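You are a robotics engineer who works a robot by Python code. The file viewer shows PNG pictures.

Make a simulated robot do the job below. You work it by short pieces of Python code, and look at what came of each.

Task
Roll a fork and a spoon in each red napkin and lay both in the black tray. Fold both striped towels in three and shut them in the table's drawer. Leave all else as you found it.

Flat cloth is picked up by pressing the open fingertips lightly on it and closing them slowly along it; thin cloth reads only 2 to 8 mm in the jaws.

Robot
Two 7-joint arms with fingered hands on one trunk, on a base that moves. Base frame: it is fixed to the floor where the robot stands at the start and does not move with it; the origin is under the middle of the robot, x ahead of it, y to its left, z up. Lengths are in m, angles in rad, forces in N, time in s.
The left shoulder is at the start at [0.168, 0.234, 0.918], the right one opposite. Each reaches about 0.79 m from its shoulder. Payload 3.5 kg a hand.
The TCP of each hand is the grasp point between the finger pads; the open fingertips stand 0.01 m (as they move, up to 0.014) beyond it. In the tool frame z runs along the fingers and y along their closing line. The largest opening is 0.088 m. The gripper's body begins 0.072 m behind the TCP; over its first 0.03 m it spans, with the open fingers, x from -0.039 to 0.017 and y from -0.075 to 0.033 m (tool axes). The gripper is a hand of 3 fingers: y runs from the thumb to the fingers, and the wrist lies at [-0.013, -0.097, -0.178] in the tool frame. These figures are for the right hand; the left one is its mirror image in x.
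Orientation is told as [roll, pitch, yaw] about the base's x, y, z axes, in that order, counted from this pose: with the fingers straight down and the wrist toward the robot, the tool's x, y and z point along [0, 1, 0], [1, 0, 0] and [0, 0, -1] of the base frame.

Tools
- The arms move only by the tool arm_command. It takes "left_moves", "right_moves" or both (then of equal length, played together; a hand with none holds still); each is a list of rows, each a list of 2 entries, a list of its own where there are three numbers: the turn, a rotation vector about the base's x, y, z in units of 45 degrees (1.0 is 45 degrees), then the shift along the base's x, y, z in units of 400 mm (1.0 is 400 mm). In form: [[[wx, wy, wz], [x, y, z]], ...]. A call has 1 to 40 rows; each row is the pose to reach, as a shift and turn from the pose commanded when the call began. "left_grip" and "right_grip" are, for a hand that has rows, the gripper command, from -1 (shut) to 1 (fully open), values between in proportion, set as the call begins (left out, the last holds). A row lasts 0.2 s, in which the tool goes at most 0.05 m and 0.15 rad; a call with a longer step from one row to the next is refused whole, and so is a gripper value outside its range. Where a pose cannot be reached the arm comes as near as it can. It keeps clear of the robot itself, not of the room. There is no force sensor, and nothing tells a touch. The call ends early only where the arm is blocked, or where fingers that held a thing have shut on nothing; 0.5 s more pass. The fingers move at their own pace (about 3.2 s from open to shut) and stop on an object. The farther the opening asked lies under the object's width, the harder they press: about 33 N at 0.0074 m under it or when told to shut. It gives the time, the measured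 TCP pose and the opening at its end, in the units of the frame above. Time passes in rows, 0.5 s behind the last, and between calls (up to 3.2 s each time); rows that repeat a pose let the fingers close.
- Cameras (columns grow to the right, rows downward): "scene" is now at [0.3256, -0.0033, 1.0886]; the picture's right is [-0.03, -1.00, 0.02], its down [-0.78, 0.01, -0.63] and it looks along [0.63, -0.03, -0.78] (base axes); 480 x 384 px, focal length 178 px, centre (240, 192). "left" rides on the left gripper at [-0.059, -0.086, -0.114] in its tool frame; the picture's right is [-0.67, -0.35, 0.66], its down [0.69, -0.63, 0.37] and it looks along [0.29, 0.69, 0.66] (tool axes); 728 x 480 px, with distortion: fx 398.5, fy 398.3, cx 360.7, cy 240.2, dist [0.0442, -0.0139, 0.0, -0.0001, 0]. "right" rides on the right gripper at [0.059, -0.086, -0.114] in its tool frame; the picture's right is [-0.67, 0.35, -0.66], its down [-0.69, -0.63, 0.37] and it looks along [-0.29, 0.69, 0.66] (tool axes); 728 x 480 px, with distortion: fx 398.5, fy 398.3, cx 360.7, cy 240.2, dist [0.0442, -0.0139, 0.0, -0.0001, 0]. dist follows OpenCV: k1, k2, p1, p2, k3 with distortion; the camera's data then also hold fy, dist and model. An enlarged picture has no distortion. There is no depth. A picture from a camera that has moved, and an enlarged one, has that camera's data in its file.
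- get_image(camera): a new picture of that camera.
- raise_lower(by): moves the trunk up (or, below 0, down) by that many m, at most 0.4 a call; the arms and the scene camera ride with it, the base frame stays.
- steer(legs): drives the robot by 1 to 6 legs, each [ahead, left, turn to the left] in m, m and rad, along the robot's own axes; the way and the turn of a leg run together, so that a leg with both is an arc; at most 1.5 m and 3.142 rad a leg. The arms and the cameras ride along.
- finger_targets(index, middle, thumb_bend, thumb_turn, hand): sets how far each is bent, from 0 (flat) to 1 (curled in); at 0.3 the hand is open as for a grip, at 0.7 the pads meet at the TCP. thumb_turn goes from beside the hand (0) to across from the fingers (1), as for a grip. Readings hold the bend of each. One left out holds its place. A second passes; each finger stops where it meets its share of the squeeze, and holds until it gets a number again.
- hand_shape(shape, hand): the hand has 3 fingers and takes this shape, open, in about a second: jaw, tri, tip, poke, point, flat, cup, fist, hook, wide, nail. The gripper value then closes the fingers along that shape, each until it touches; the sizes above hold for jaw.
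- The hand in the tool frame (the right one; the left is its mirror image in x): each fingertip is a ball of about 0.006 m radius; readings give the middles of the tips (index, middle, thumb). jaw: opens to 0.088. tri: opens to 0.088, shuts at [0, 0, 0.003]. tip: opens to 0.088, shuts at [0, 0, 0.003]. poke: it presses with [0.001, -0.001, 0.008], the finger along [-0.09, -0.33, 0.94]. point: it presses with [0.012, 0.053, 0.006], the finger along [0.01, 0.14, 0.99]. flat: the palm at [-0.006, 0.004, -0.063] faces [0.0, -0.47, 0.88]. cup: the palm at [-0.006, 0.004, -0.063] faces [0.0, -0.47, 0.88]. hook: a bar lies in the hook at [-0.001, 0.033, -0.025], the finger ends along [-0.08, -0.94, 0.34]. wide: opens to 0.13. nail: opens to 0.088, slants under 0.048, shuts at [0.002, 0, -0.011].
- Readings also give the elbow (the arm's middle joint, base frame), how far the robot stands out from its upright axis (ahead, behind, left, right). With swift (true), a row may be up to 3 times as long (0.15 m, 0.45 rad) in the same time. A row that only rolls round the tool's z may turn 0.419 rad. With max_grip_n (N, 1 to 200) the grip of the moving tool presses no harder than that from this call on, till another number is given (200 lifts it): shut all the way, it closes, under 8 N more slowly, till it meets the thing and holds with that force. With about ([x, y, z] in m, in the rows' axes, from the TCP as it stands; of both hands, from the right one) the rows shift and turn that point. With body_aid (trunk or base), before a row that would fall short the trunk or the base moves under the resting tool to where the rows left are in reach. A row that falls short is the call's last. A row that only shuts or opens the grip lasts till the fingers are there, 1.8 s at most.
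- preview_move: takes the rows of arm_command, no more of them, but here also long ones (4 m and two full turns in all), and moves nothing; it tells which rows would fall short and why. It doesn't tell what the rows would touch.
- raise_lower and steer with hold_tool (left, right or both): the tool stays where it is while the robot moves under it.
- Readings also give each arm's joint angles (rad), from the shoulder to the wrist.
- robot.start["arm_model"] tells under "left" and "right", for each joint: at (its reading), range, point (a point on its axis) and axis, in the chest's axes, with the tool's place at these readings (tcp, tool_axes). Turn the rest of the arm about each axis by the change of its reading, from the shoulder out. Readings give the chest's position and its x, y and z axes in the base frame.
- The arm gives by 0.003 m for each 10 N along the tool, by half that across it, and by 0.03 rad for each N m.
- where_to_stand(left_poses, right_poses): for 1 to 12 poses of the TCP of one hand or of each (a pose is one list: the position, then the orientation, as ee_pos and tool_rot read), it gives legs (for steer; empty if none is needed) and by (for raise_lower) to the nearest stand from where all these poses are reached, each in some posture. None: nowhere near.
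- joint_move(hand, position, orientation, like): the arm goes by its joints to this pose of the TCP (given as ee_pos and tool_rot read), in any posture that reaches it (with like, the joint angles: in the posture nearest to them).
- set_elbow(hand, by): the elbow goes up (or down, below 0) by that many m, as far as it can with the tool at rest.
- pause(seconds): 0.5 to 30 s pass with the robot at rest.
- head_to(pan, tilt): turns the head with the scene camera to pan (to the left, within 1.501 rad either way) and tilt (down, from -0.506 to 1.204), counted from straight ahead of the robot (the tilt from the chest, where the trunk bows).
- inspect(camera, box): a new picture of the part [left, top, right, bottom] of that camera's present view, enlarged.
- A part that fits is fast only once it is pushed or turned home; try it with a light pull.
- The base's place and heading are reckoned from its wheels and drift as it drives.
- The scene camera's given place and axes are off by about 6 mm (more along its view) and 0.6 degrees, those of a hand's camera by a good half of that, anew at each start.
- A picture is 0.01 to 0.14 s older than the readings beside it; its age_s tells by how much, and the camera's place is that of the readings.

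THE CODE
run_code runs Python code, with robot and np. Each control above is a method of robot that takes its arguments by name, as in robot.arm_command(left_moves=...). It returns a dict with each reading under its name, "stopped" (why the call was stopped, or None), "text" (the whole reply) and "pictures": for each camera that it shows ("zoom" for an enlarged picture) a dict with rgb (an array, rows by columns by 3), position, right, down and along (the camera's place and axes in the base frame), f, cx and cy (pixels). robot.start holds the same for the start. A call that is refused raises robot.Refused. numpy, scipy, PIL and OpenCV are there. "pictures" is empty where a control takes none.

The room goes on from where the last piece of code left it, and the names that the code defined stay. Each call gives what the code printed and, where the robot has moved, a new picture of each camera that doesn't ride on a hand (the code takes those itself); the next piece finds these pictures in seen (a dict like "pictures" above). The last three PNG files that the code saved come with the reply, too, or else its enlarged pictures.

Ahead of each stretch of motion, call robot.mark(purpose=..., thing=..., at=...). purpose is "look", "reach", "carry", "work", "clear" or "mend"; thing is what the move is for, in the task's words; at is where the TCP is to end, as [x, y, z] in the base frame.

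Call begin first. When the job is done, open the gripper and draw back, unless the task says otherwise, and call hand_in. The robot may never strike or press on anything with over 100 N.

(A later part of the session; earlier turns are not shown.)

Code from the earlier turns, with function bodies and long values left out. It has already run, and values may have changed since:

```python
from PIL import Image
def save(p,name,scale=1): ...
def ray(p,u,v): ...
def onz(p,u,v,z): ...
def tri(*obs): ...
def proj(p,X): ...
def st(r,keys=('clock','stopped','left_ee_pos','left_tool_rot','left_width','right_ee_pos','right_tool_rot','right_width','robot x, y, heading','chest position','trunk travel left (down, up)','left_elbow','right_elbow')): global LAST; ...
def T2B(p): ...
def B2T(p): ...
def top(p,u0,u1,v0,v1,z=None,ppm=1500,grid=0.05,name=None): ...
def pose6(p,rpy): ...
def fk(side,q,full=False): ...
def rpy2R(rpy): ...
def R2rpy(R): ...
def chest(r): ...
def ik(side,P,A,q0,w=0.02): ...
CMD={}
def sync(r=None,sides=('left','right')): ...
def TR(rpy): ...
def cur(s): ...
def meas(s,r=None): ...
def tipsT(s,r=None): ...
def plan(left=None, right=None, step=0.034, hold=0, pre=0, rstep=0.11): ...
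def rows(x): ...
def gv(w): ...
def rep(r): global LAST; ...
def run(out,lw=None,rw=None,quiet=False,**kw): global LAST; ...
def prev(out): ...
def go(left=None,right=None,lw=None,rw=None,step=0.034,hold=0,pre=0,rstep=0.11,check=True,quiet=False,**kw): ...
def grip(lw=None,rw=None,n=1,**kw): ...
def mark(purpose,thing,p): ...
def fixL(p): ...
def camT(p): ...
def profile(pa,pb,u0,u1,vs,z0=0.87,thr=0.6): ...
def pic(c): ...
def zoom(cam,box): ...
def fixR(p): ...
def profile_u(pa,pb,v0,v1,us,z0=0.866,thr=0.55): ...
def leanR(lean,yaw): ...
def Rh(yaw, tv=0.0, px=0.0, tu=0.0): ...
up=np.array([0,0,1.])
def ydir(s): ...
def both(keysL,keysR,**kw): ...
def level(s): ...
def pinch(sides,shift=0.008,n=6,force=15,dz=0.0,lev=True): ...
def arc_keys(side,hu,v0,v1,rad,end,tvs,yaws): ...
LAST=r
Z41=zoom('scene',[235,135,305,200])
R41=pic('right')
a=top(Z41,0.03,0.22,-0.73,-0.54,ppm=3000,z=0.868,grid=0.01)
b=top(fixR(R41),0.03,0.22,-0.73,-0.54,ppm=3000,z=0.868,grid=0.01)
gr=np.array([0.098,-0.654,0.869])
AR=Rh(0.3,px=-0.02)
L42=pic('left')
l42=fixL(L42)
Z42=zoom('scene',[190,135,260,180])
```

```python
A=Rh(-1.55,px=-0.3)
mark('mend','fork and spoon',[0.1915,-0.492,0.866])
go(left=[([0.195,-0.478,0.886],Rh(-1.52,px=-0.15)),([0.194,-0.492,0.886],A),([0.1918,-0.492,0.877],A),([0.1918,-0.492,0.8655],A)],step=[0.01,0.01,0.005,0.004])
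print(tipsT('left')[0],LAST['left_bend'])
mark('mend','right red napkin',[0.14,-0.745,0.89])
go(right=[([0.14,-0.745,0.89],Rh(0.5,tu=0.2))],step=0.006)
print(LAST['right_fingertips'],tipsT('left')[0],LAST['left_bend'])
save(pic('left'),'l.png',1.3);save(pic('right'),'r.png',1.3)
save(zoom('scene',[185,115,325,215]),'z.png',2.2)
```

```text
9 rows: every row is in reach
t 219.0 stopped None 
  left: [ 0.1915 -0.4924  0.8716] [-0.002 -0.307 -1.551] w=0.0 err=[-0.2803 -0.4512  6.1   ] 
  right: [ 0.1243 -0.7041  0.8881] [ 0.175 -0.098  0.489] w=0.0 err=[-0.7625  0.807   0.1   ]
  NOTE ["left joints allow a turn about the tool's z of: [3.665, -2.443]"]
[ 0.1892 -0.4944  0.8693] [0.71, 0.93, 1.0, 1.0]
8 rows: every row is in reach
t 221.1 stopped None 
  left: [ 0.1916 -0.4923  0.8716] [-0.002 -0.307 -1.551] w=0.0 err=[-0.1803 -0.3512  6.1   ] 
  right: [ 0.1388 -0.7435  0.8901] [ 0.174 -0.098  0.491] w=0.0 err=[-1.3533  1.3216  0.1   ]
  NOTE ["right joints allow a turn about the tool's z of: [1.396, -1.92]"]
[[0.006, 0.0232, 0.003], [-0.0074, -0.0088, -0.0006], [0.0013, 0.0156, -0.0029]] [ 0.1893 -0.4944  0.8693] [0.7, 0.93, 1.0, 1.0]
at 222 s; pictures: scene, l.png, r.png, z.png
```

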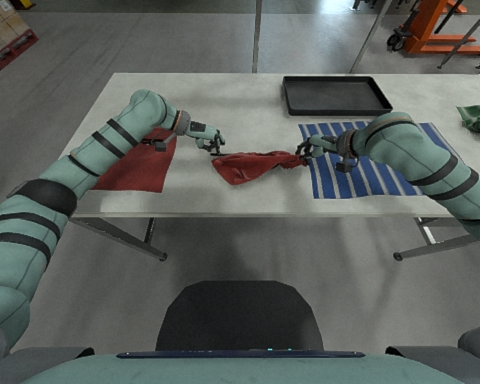

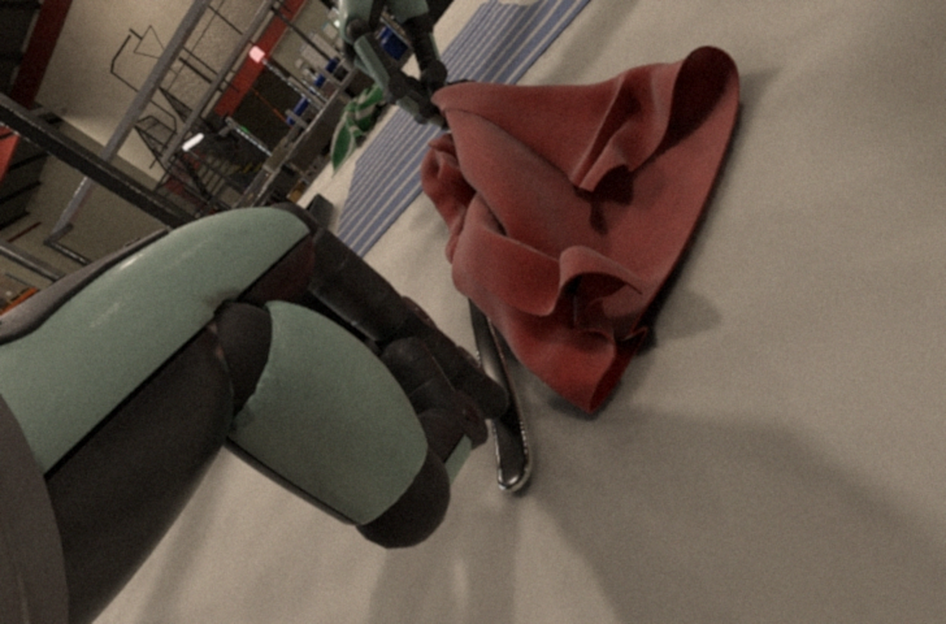

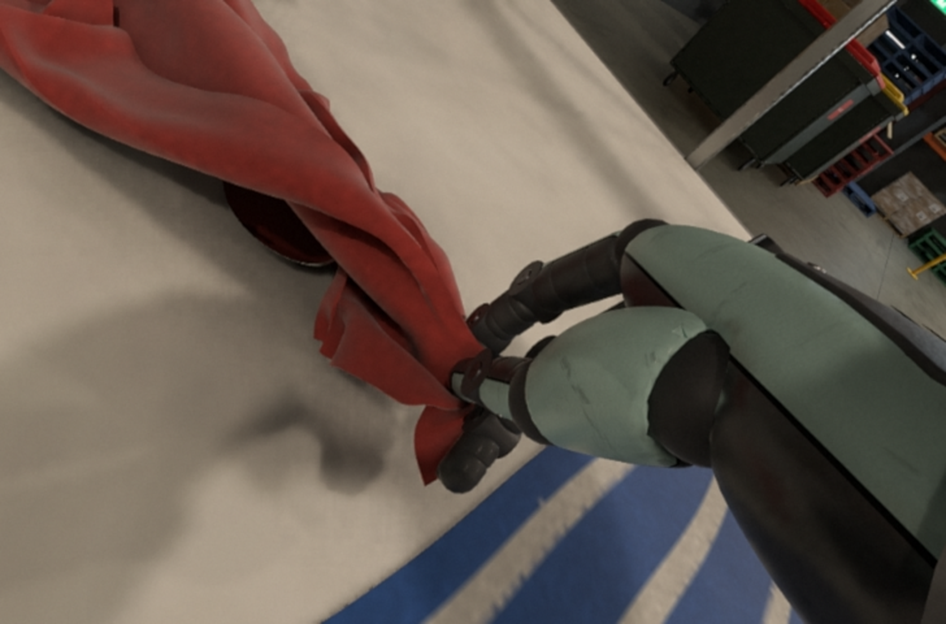

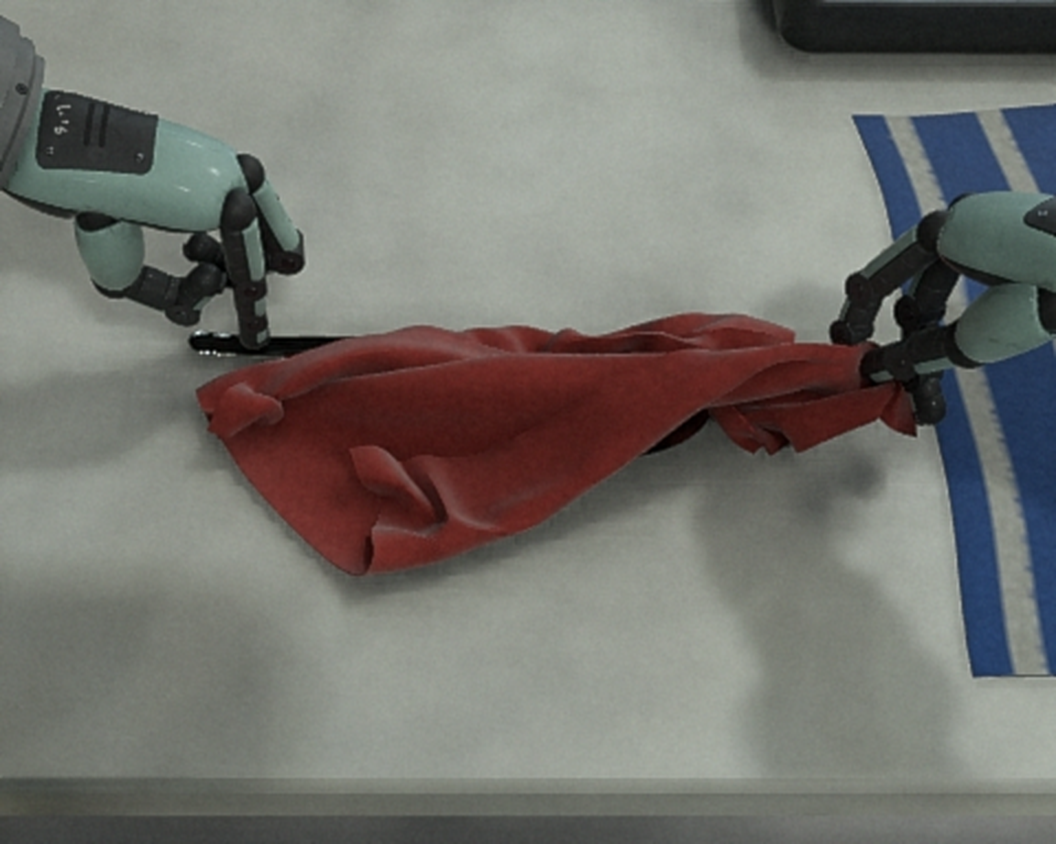

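```python
mark('mend','right red napkin',[0.15,-0.795,0.898])
go(right=[([0.15,-0.795,0.898],Rh(0.5,tu=0.2))],step=0.006)
print(LAST['right_fingertips'],tipsT('left')[0],LAST['left_bend'])
save(pic('left'),'l.png',1.3);save(pic('right'),'r.png',1.3)
save(zoom('scene',[185,115,325,215]),'z.png',2.2)
```

```text
9 rows: every row is in reach
t 224.7 stopped None 
  left: [ 0.191  -0.4935  0.8717] [-0.002 -0.307 -1.553] w=0.0 err=[-0.5803 -1.5512  6.2   ] 
  right: [ 0.1492 -0.7943  0.8976] [ 0.174 -0.098  0.491] w=0.0 err=[-0.9246  0.6438 -0.4   ]
  NOTE ["right joints allow a turn about the tool's z of: [1.571, -1.745]"]
[[0.006, 0.0232, 0.003], [-0.0074, -0.0088, -0.0006], [0.0013, 0.0156, -0.0029]] [ 0.1892 -0.494   0.87  ] [0.71, 0.93, 1.0, 1.0]
at 226 s; pictures: scene, l.png, r.png, z.png
```

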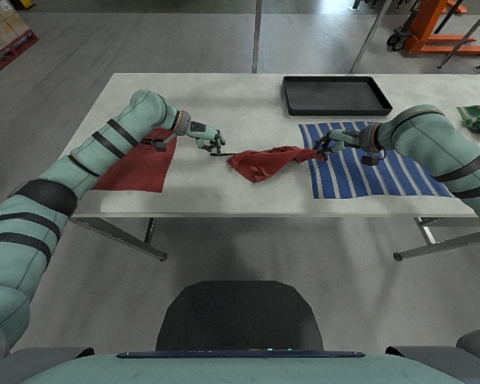

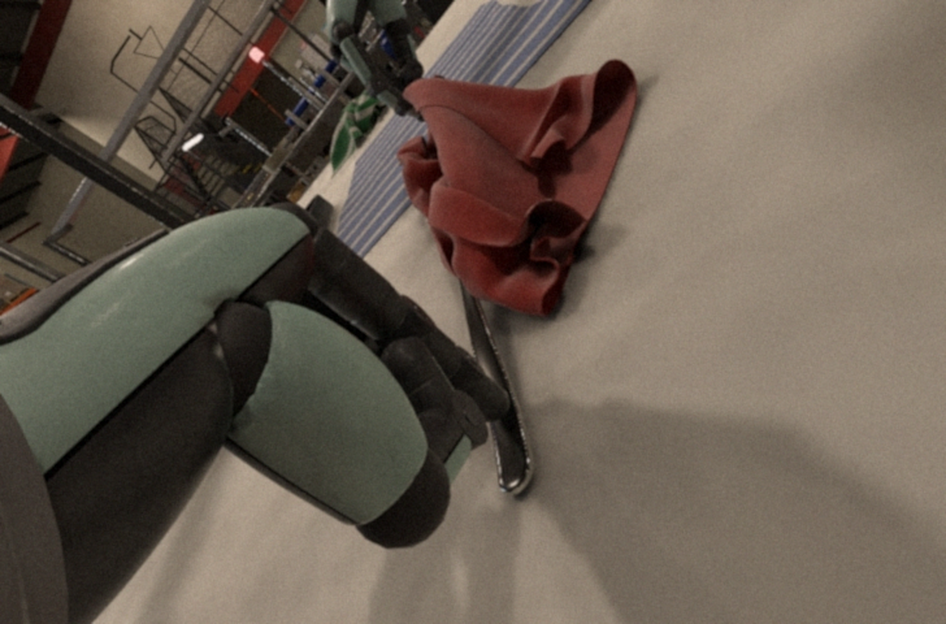

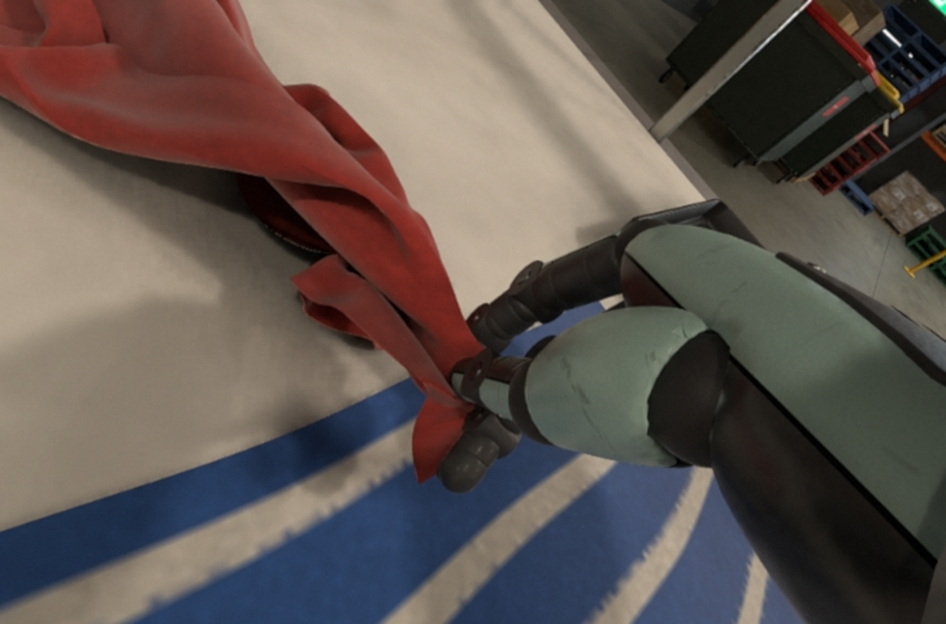

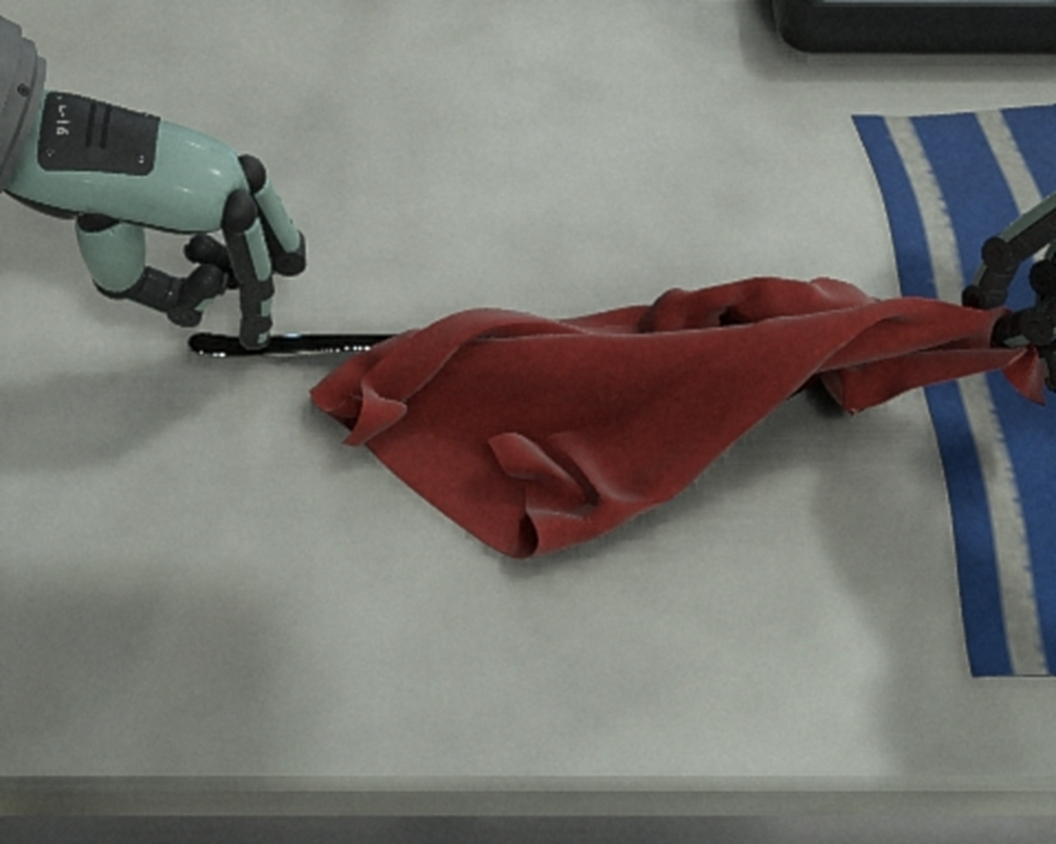

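```python
mark('mend','right red napkin',[0.17,-0.84,0.935])
go(right=[([0.16,-0.825,0.912],Rh(0.5,tu=0.2)),([0.17,-0.845,0.935],Rh(0.5,tu=0.2))],step=0.007)
print(LAST['right_fingertips'],tipsT('left')[0],LAST['left_bend'])
save(pic('left'),'l.png',1.3);save(pic('right'),'r.png',1.3)
save(zoom('scene',[200,105,340,205]),'z.png',2.2)
```

```text
10 rows: every row is in reach
t 228.6 stopped None 
  left: [ 0.1909 -0.4937  0.8705] [-0.003 -0.309 -1.553] w=0.0 err=[-0.6803 -1.7512  5.    ] 
  right: [ 0.1697 -0.8444  0.9343] [ 0.174 -0.096  0.491] w=0.0 err=[-0.3298  0.5186 -0.7   ]
  NOTE ["right joints allow a turn about the tool's z of: [1.745, -1.396]"]
[[0.0066, 0.0237, 0.0036], [-0.0074, -0.0088, -0.0006], [0.0013, 0.0156, -0.0029]] [ 0.1902 -0.4986  0.8678] [0.69, 0.93, 1.0, 1.0]
at 230 s; pictures: scene, l.png, r.png, z.png
```

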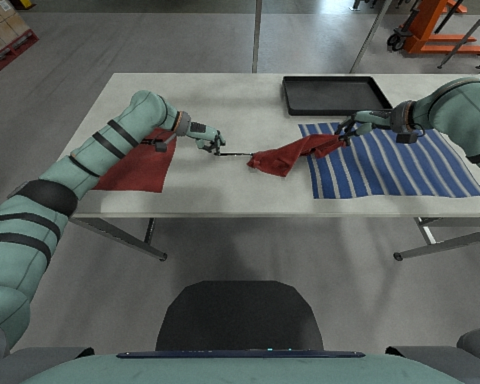

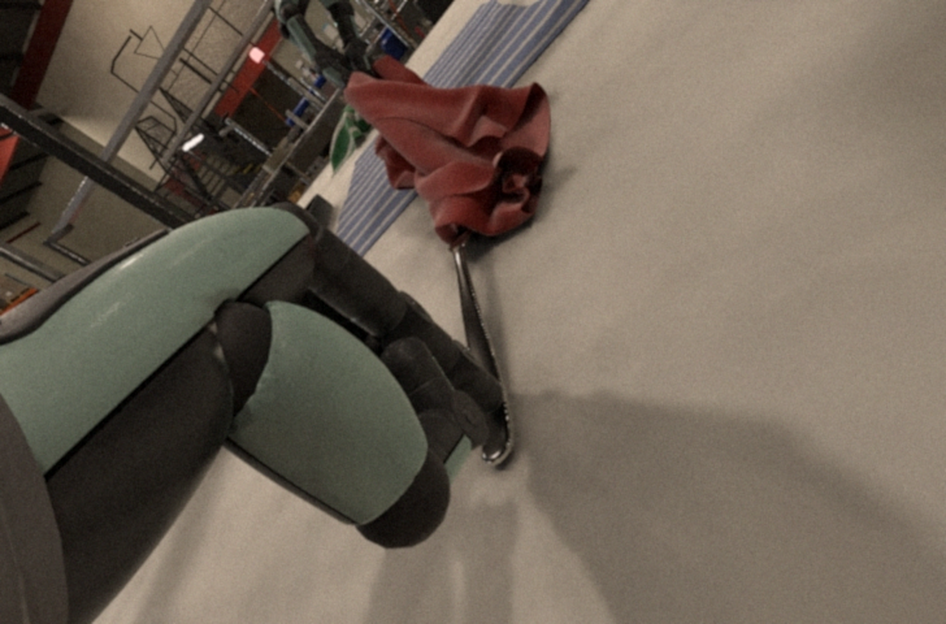

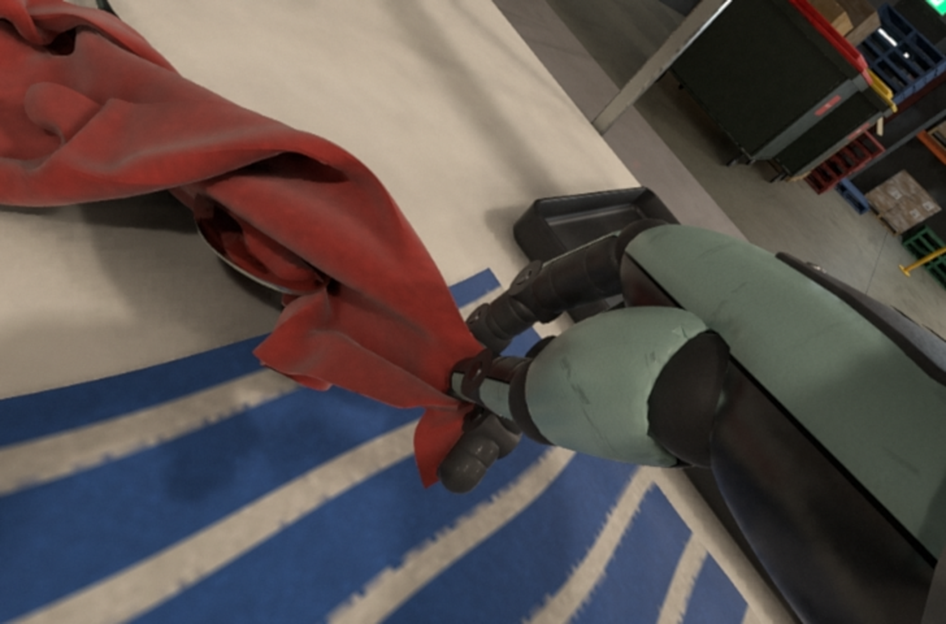

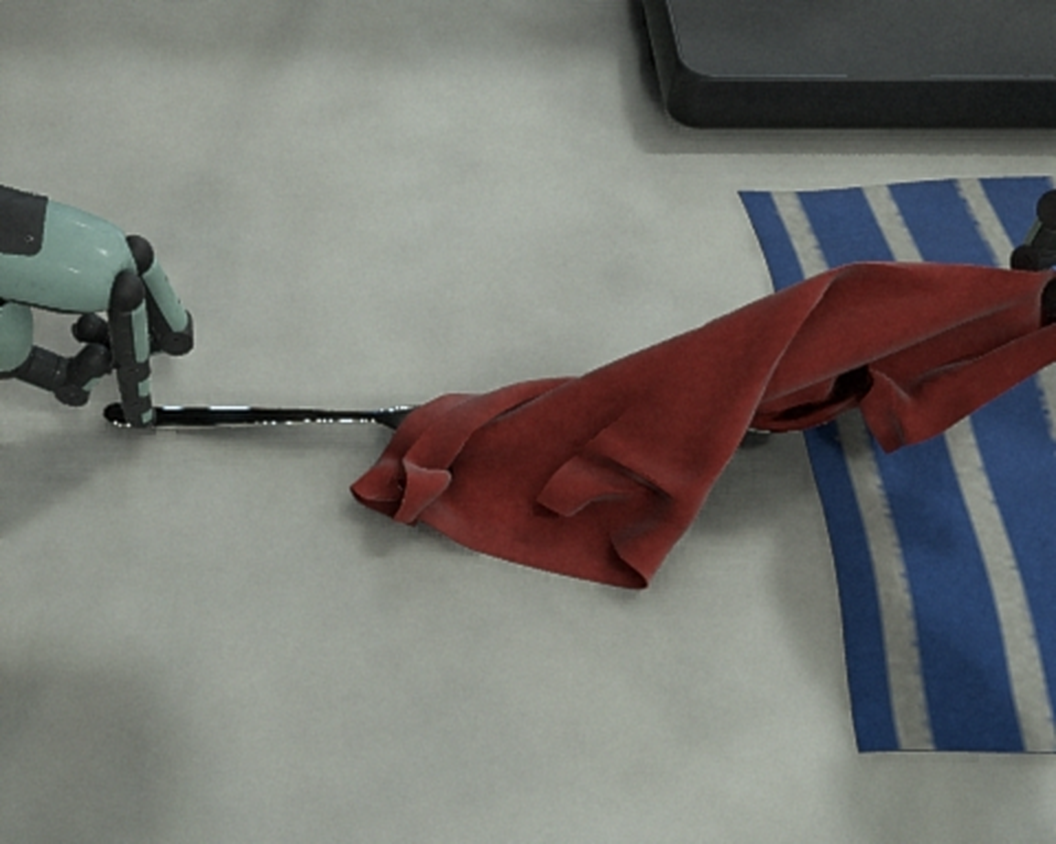

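```python
save(zoom('left',[310,120,430,230]),'l.png',1.4)
save(zoom('scene',[240,140,290,180]),'z.png',2)
```

```text
at 230 s; pictures: l.png, z.png
```

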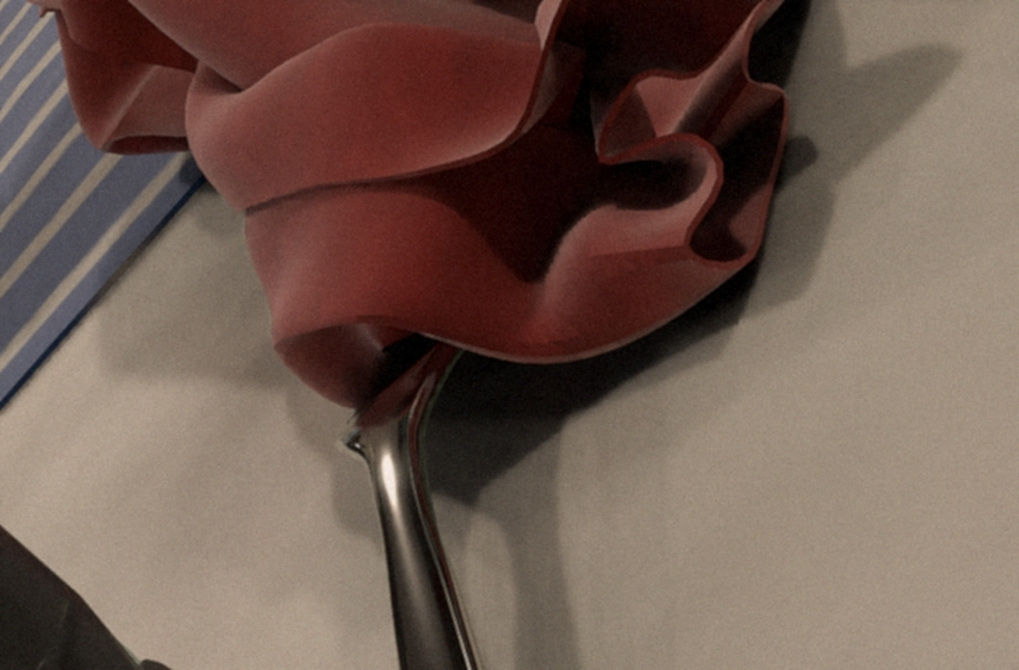

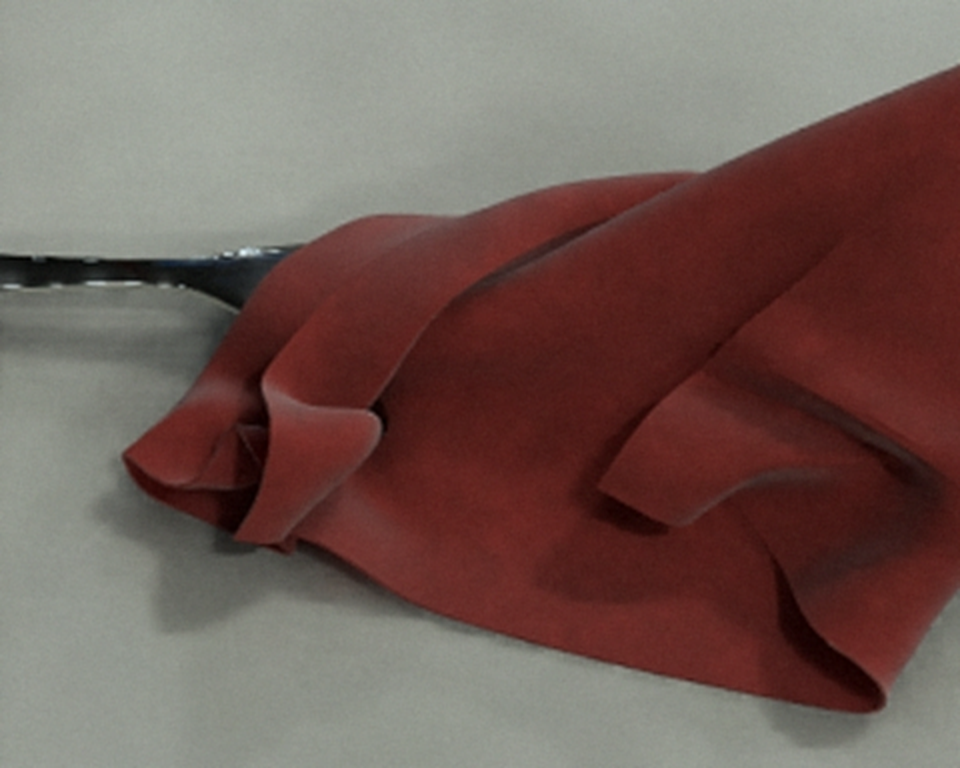

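```python
mark('mend','right red napkin',[0.17,-0.85,1.03])
pl=cur('left')[0]
both([(pl+[0,0,-0.001],CMD['left'][1]),(pl+[0,0,-0.001],CMD['left'][1])],[([0.175,-0.875,0.965],Rh(0.5,tu=0.2)),([0.175,-0.87,1.02],Rh(0.5,tu=0.1))],step=0.01)
print(LAST['right_fingertips'],tipsT('left')[0],LAST['left_bend'])
save(pic('left'),'l.png',1.3);save(pic('right'),'r.png',1.3)
save(zoom('scene',[200,85,370,215]),'z.png',2.2)
```

```text
10 rows: every row is in reach
t 232.7 stopped None 
  left: [ 0.1911 -0.4936  0.8702] [-0.002 -0.307 -1.553] w=0.0 err=[-0.4803 -1.6512  5.7   ] 
  right: [ 0.1742 -0.8696  1.02  ] [ 0.091 -0.047  0.499] w=0.0 err=[-0.8655  0.2798  0.    ]
  NOTE ["left joints allow a turn about the tool's z of: [3.665, -2.443]", "right joints allow a turn about the tool's z of: [1.745, -1.222]"]
[[0.0049, 0.0233, 0.0029], [-0.0074, -0.0088, -0.0006], [0.0013, 0.0156, -0.0029]] [ 0.1891 -0.4948  0.8672] [0.71, 0.93, 1.0, 1.0]
at 233 s; pictures: scene, l.png, r.png, z.png
```

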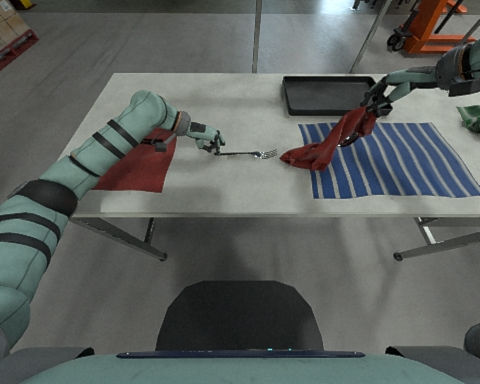

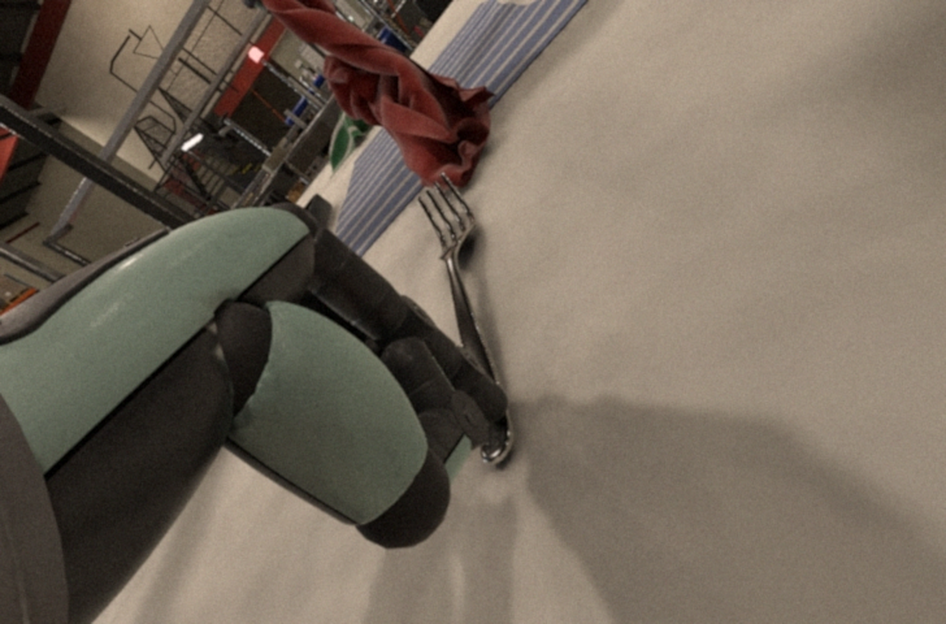

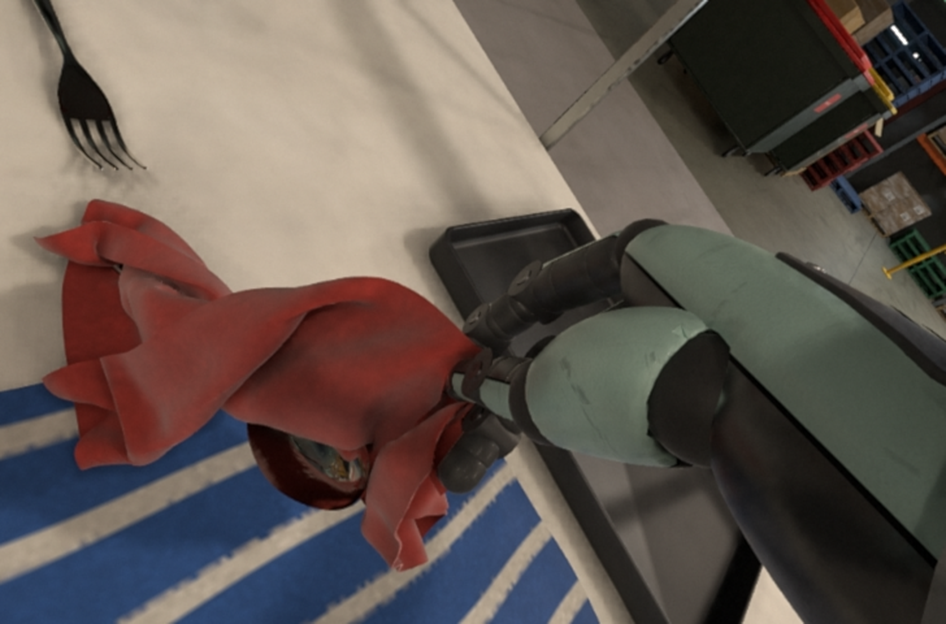

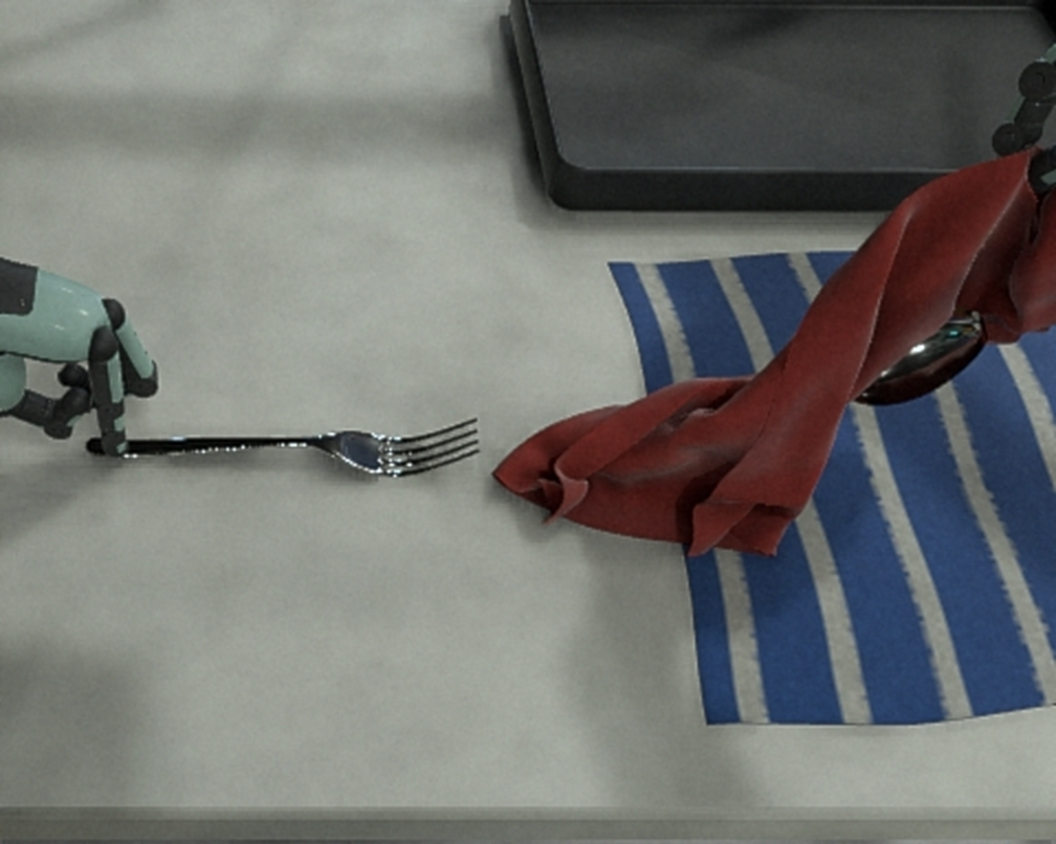

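```python
mark('mend','right red napkin',[0.115,-0.685,0.905])
Ar=Rh(0.5,tu=0.1)
both([([0.191,-0.488,0.90],Rh(-1.55,px=-0.3)),([0.13,-0.36,0.94],Rh(-1.5,px=-0.2))],[([0.165,-0.83,1.085],Ar),([0.11,-0.70,1.15],Ar)],step=0.025,quiet=True)
go(right=[([0.09,-0.56,1.145],Ar),([0.09,-0.545,1.10],Ar),([0.10,-0.61,1.01],Ar),([0.115,-0.69,0.92],Ar)],step=0.022)
save(pic('left'),'l.png',1.3);save(pic('right'),'r.png',1.3)
Z43=zoom('scene',[170,115,310,225]);save(Z43,'z.png',2.2)
```

```text
10 rows: every row is in reach
20 rows: every row is in reach
t 241.1 stopped None 
  left: [ 0.1298 -0.36    0.9402] [-0.    -0.204 -1.503] w=0.0 err=[-0.2419  0.012   0.2   ] 
  right: [ 0.1139 -0.6901  0.9202] [ 0.091 -0.047  0.499] w=0.0 err=[-1.1074 -0.2465  0.2   ]
  NOTE ["right joints allow a turn about the tool's z of: [1.047, -2.094]"]
at 241 s; pictures: scene, l.png, r.png, z.png
```

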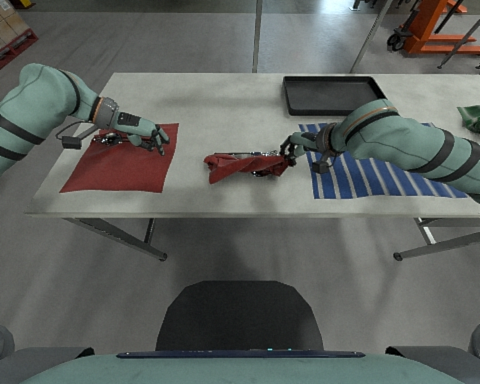

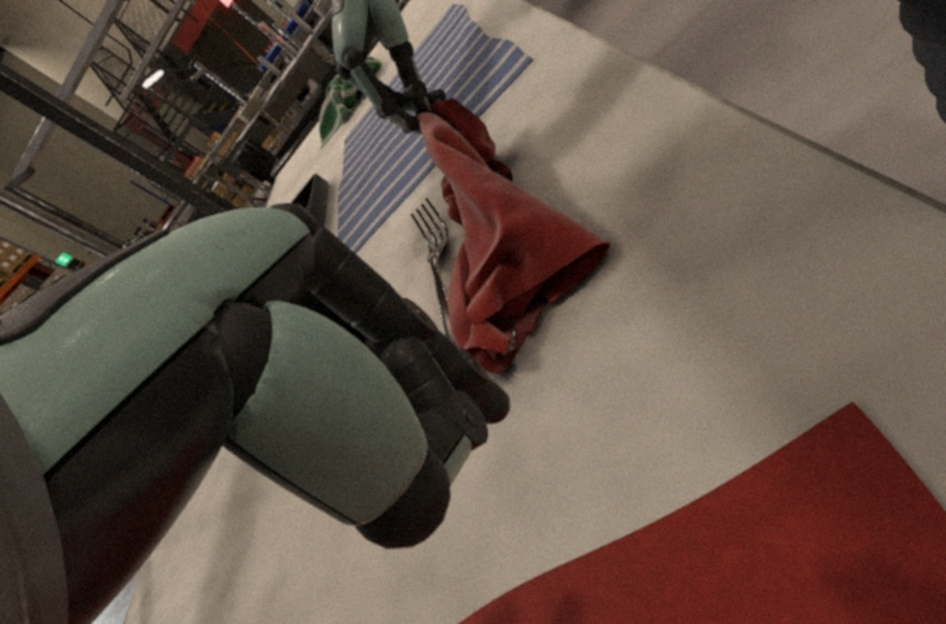

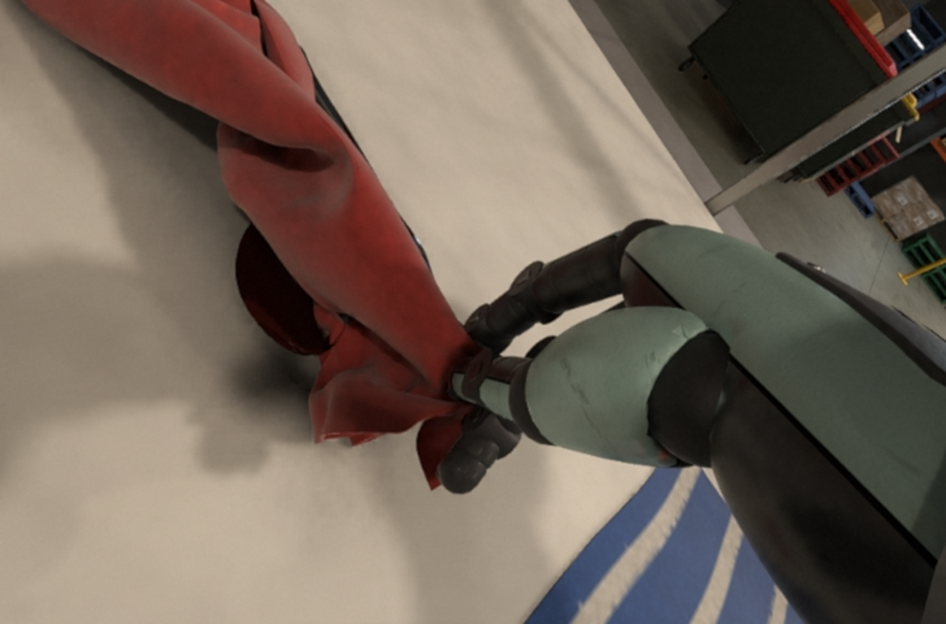

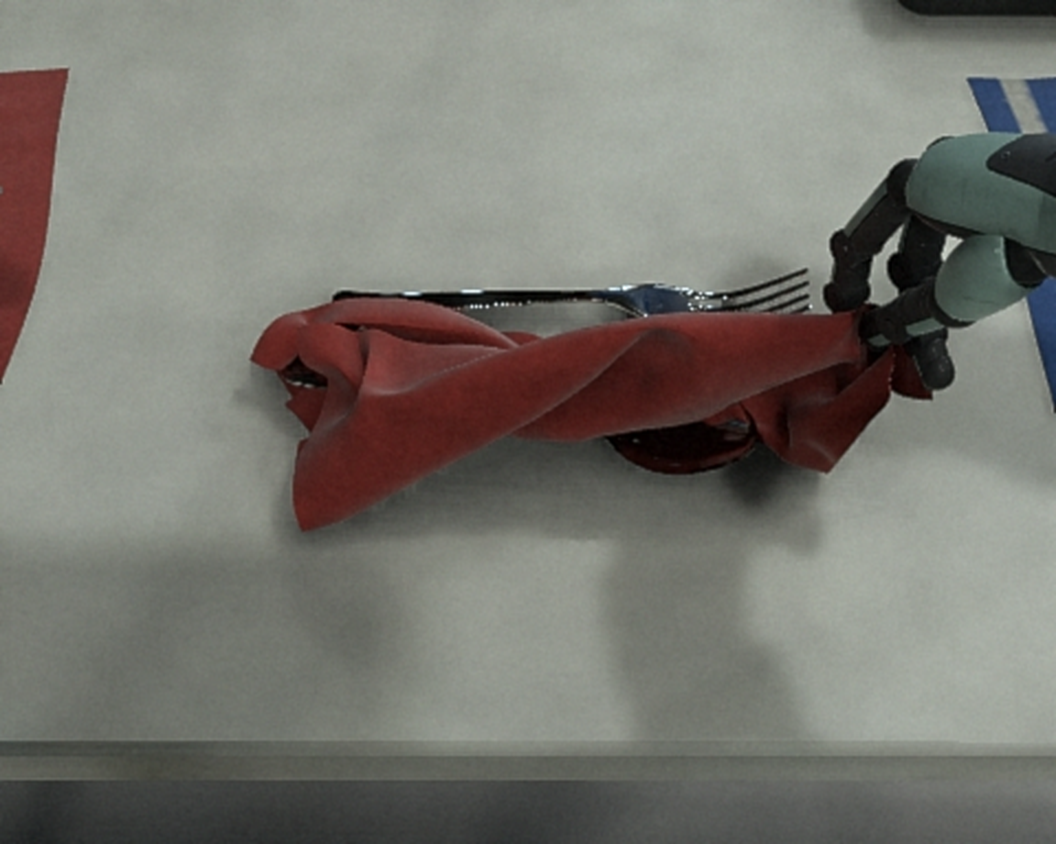

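```python
mark('mend','second spoon',[0.115,-0.615,0.88])
both([([0.10,-0.47,0.945],Rh(-1.5,px=-0.25)),([0.095,-0.585,0.925],Rh(-1.45,px=-0.3))],[([0.122,-0.688,0.908],Rh(0.5,tu=0.15)),([0.13,-0.686,0.896],Rh(0.5,tu=0.2))],step=0.03)
L44=pic('left');R44=pic('right');save(L44,'l.png',1.5);save(R44,'r.png',1.5)
Z44=zoom('scene',[225,135,295,191]);save(Z44,'z.png',2.2)
```

```text
8 rows: every row is in reach
t 244.0 stopped None 
  left: [ 0.0948 -0.5846  0.9248] [-0.002 -0.302 -1.447] w=0.0 err=[-0.1911  0.342  -0.2   ] 
  right: [ 0.1287 -0.6861  0.8957] [ 0.178 -0.096  0.489] w=0.0 err=[-1.2493 -0.2413 -0.3   ]
  NOTE ["left joints allow a turn about the tool's z of: [4.363, -1.745]", "right joints allow a turn about the tool's z of: [1.222, -2.269]"]
at 244 s; pictures: scene, l.png, r.png, z.png
```

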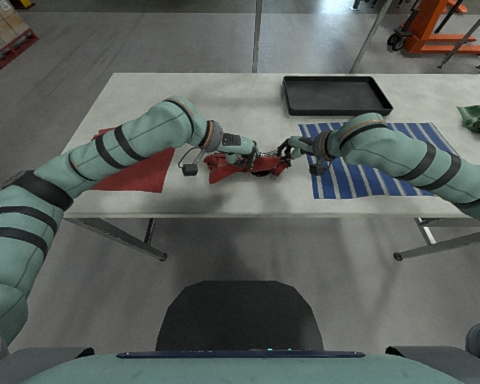

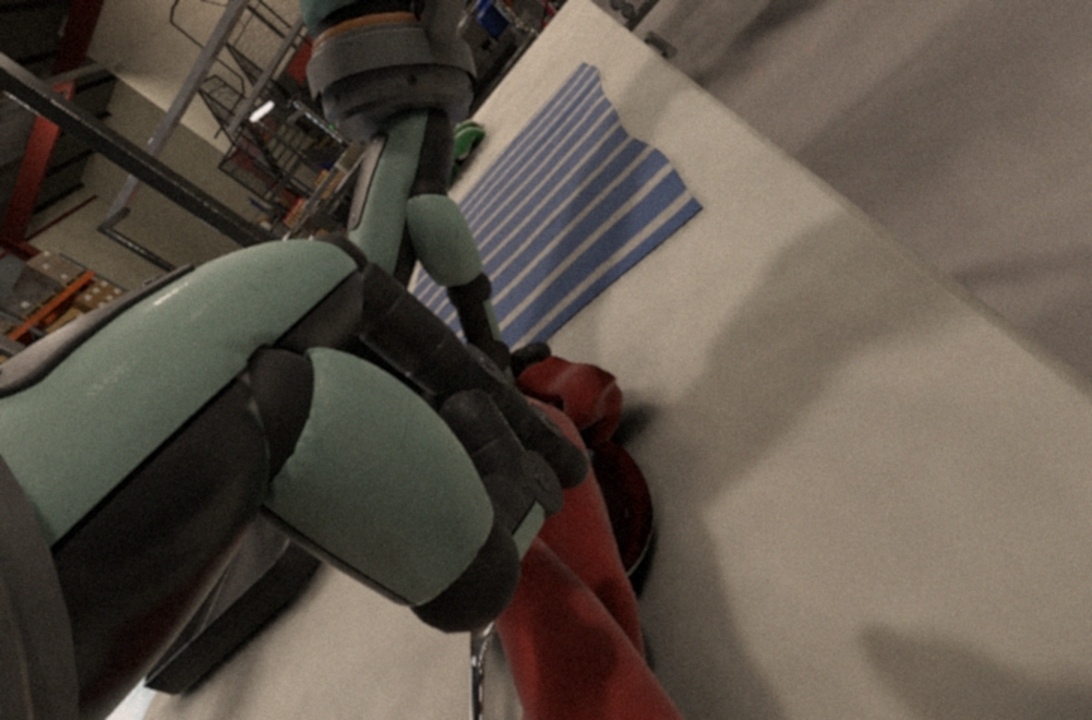

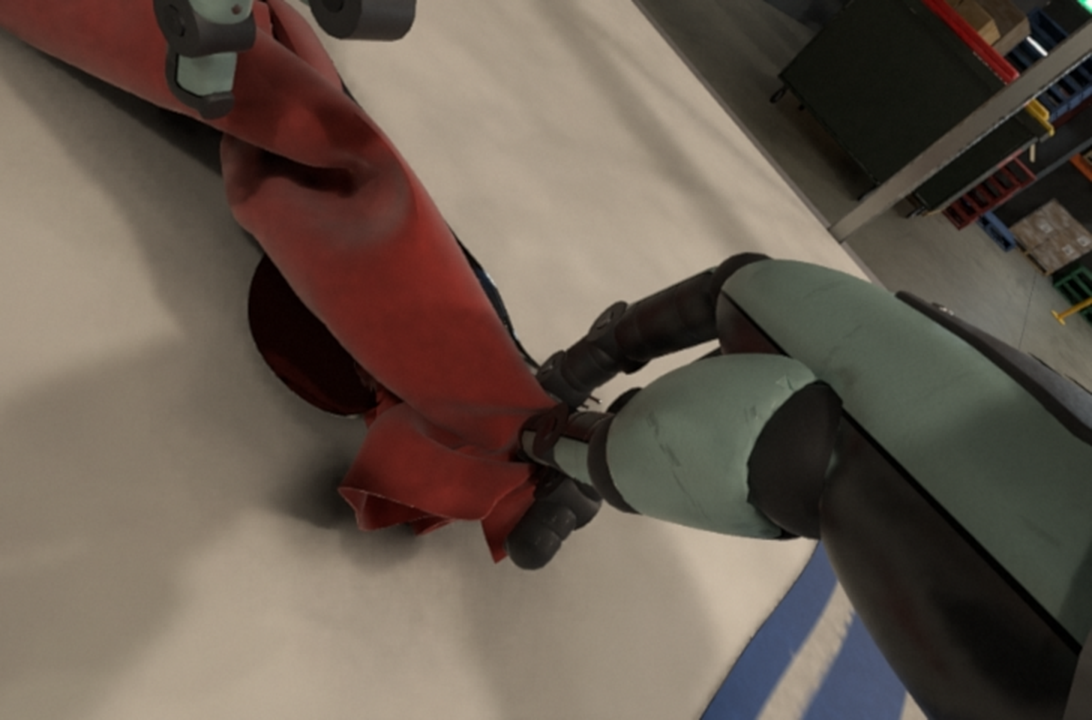

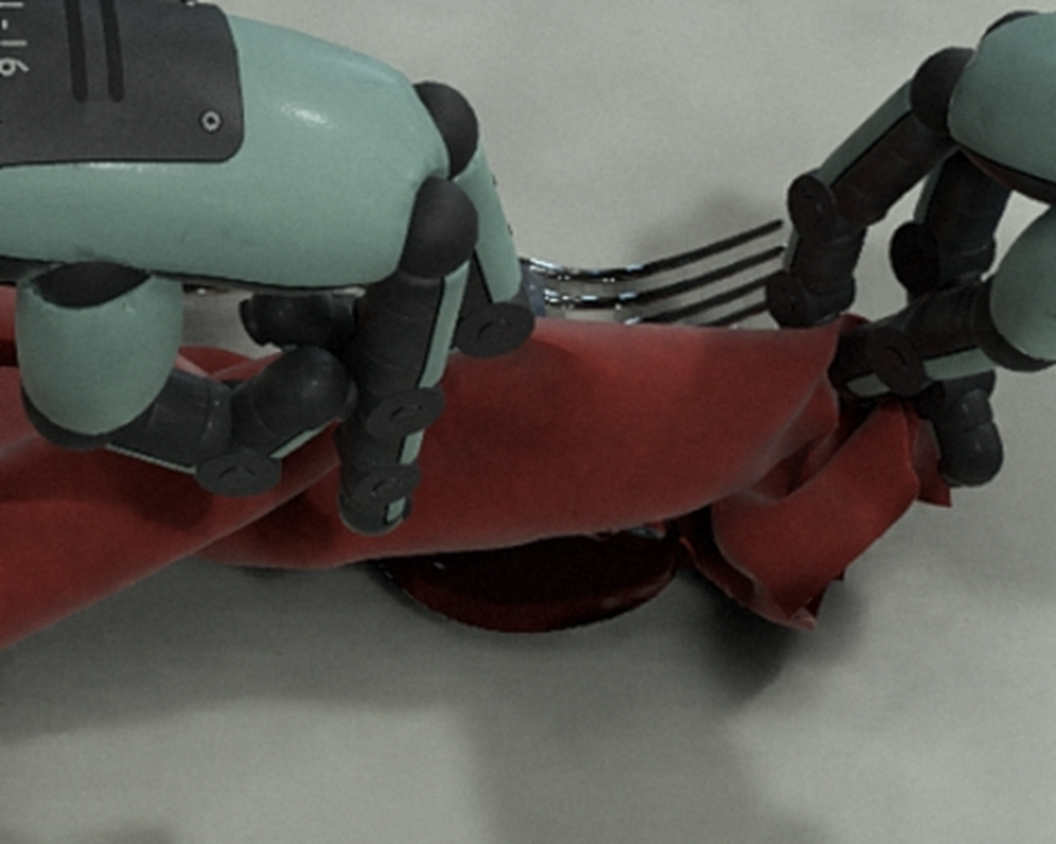

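```python
l44,r44=fixL(L44),fixR(R44)
ims=[top(p,0.08,0.17,-0.67,-0.56,ppm=4000,z=0.867,grid=0.01) for p in(Z44,l44,r44)]
Image.fromarray(np.hstack(ims)).save('a.png')
```

```text
at 244 s; pictures: a.png
```

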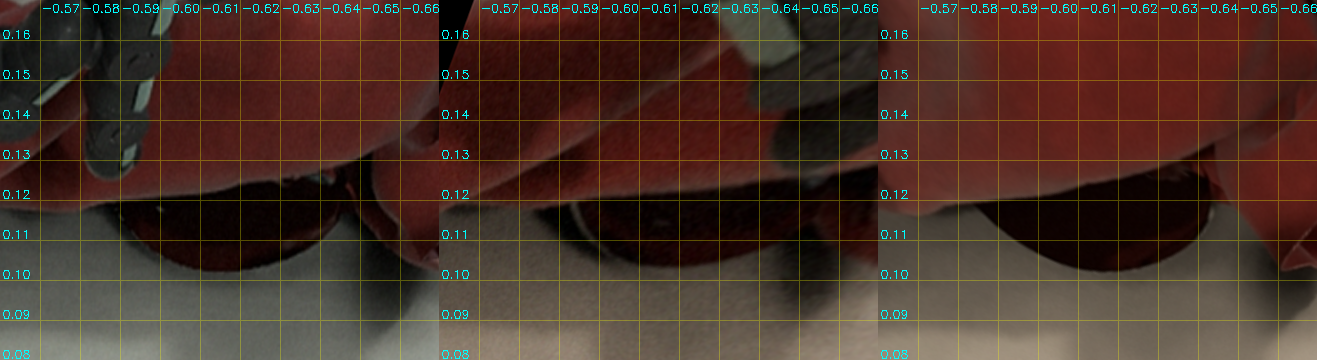

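```python
A=Rh(-1.45,px=-0.3,tv=-0.05)
mark('mend','second spoon',[0.115,-0.615,0.866])
go(left=[([0.098,-0.61,0.90],A),([0.107,-0.615,0.882],A),([0.1145,-0.615,0.875],A),([0.1155,-0.615,0.8655],A)],step=[0.016,0.01,0.006,0.004])
print(tipsT('left')[0],LAST['left_bend'])
save(pic('right'),'r0.png',1.3)
mark('mend','right red napkin',[0.19,-0.69,0.93])
go(right=[([0.155,-0.69,0.92],Rh(0.5,tu=0.2)),([0.195,-0.69,0.935],Rh(0.5,tu=0.2))],step=0.008)
print(LAST['right_fingertips'],tipsT('left')[0],LAST['left_bend'])
save(pic('right'),'r.png',1.3)
save(zoom('scene',[200,120,310,208]),'z.png',2.2)
```

```text
9 rows: every row is in reach
t 246.3 stopped None 
  left: [ 0.1139 -0.6139  0.8705] [ 0.054 -0.311 -1.468] w=0.0 err=[-1.6981  0.8915  5.    ] 
  right: [ 0.1277 -0.686   0.8959] [ 0.178 -0.096  0.489] w=0.0 err=[-2.2493 -0.2413 -0.1   ]
  NOTE ["left joints allow a turn about the tool's z of: [4.014, -2.094]"]
[ 0.1122 -0.6154  0.8686] [0.71, 0.93, 1.0, 1.0]
10 rows: every row is in reach
t 248.8 stopped None 
  left: [ 0.1157 -0.6144  0.8691] [ 0.054 -0.314 -1.466] w=0.0 err=[0.1019 0.5915 3.6   ] 
  right: [ 0.1934 -0.6898  0.935 ] [ 0.176 -0.094  0.491] w=0.0 err=[-1.579  -0.0262  0.    ]
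  NOTE ["right joints allow a turn about the tool's z of: [2.269, -1.92]"]
[[0.0056, 0.0235, 0.0032], [-0.0074, -0.0088, -0.0006], [0.0013, 0.0156, -0.0029]] [ 0.1162 -0.6217  0.8673] [0.65, 0.93, 1.0, 1.0]
at 250 s; pictures: scene, r0.png, r.png, z.png
```

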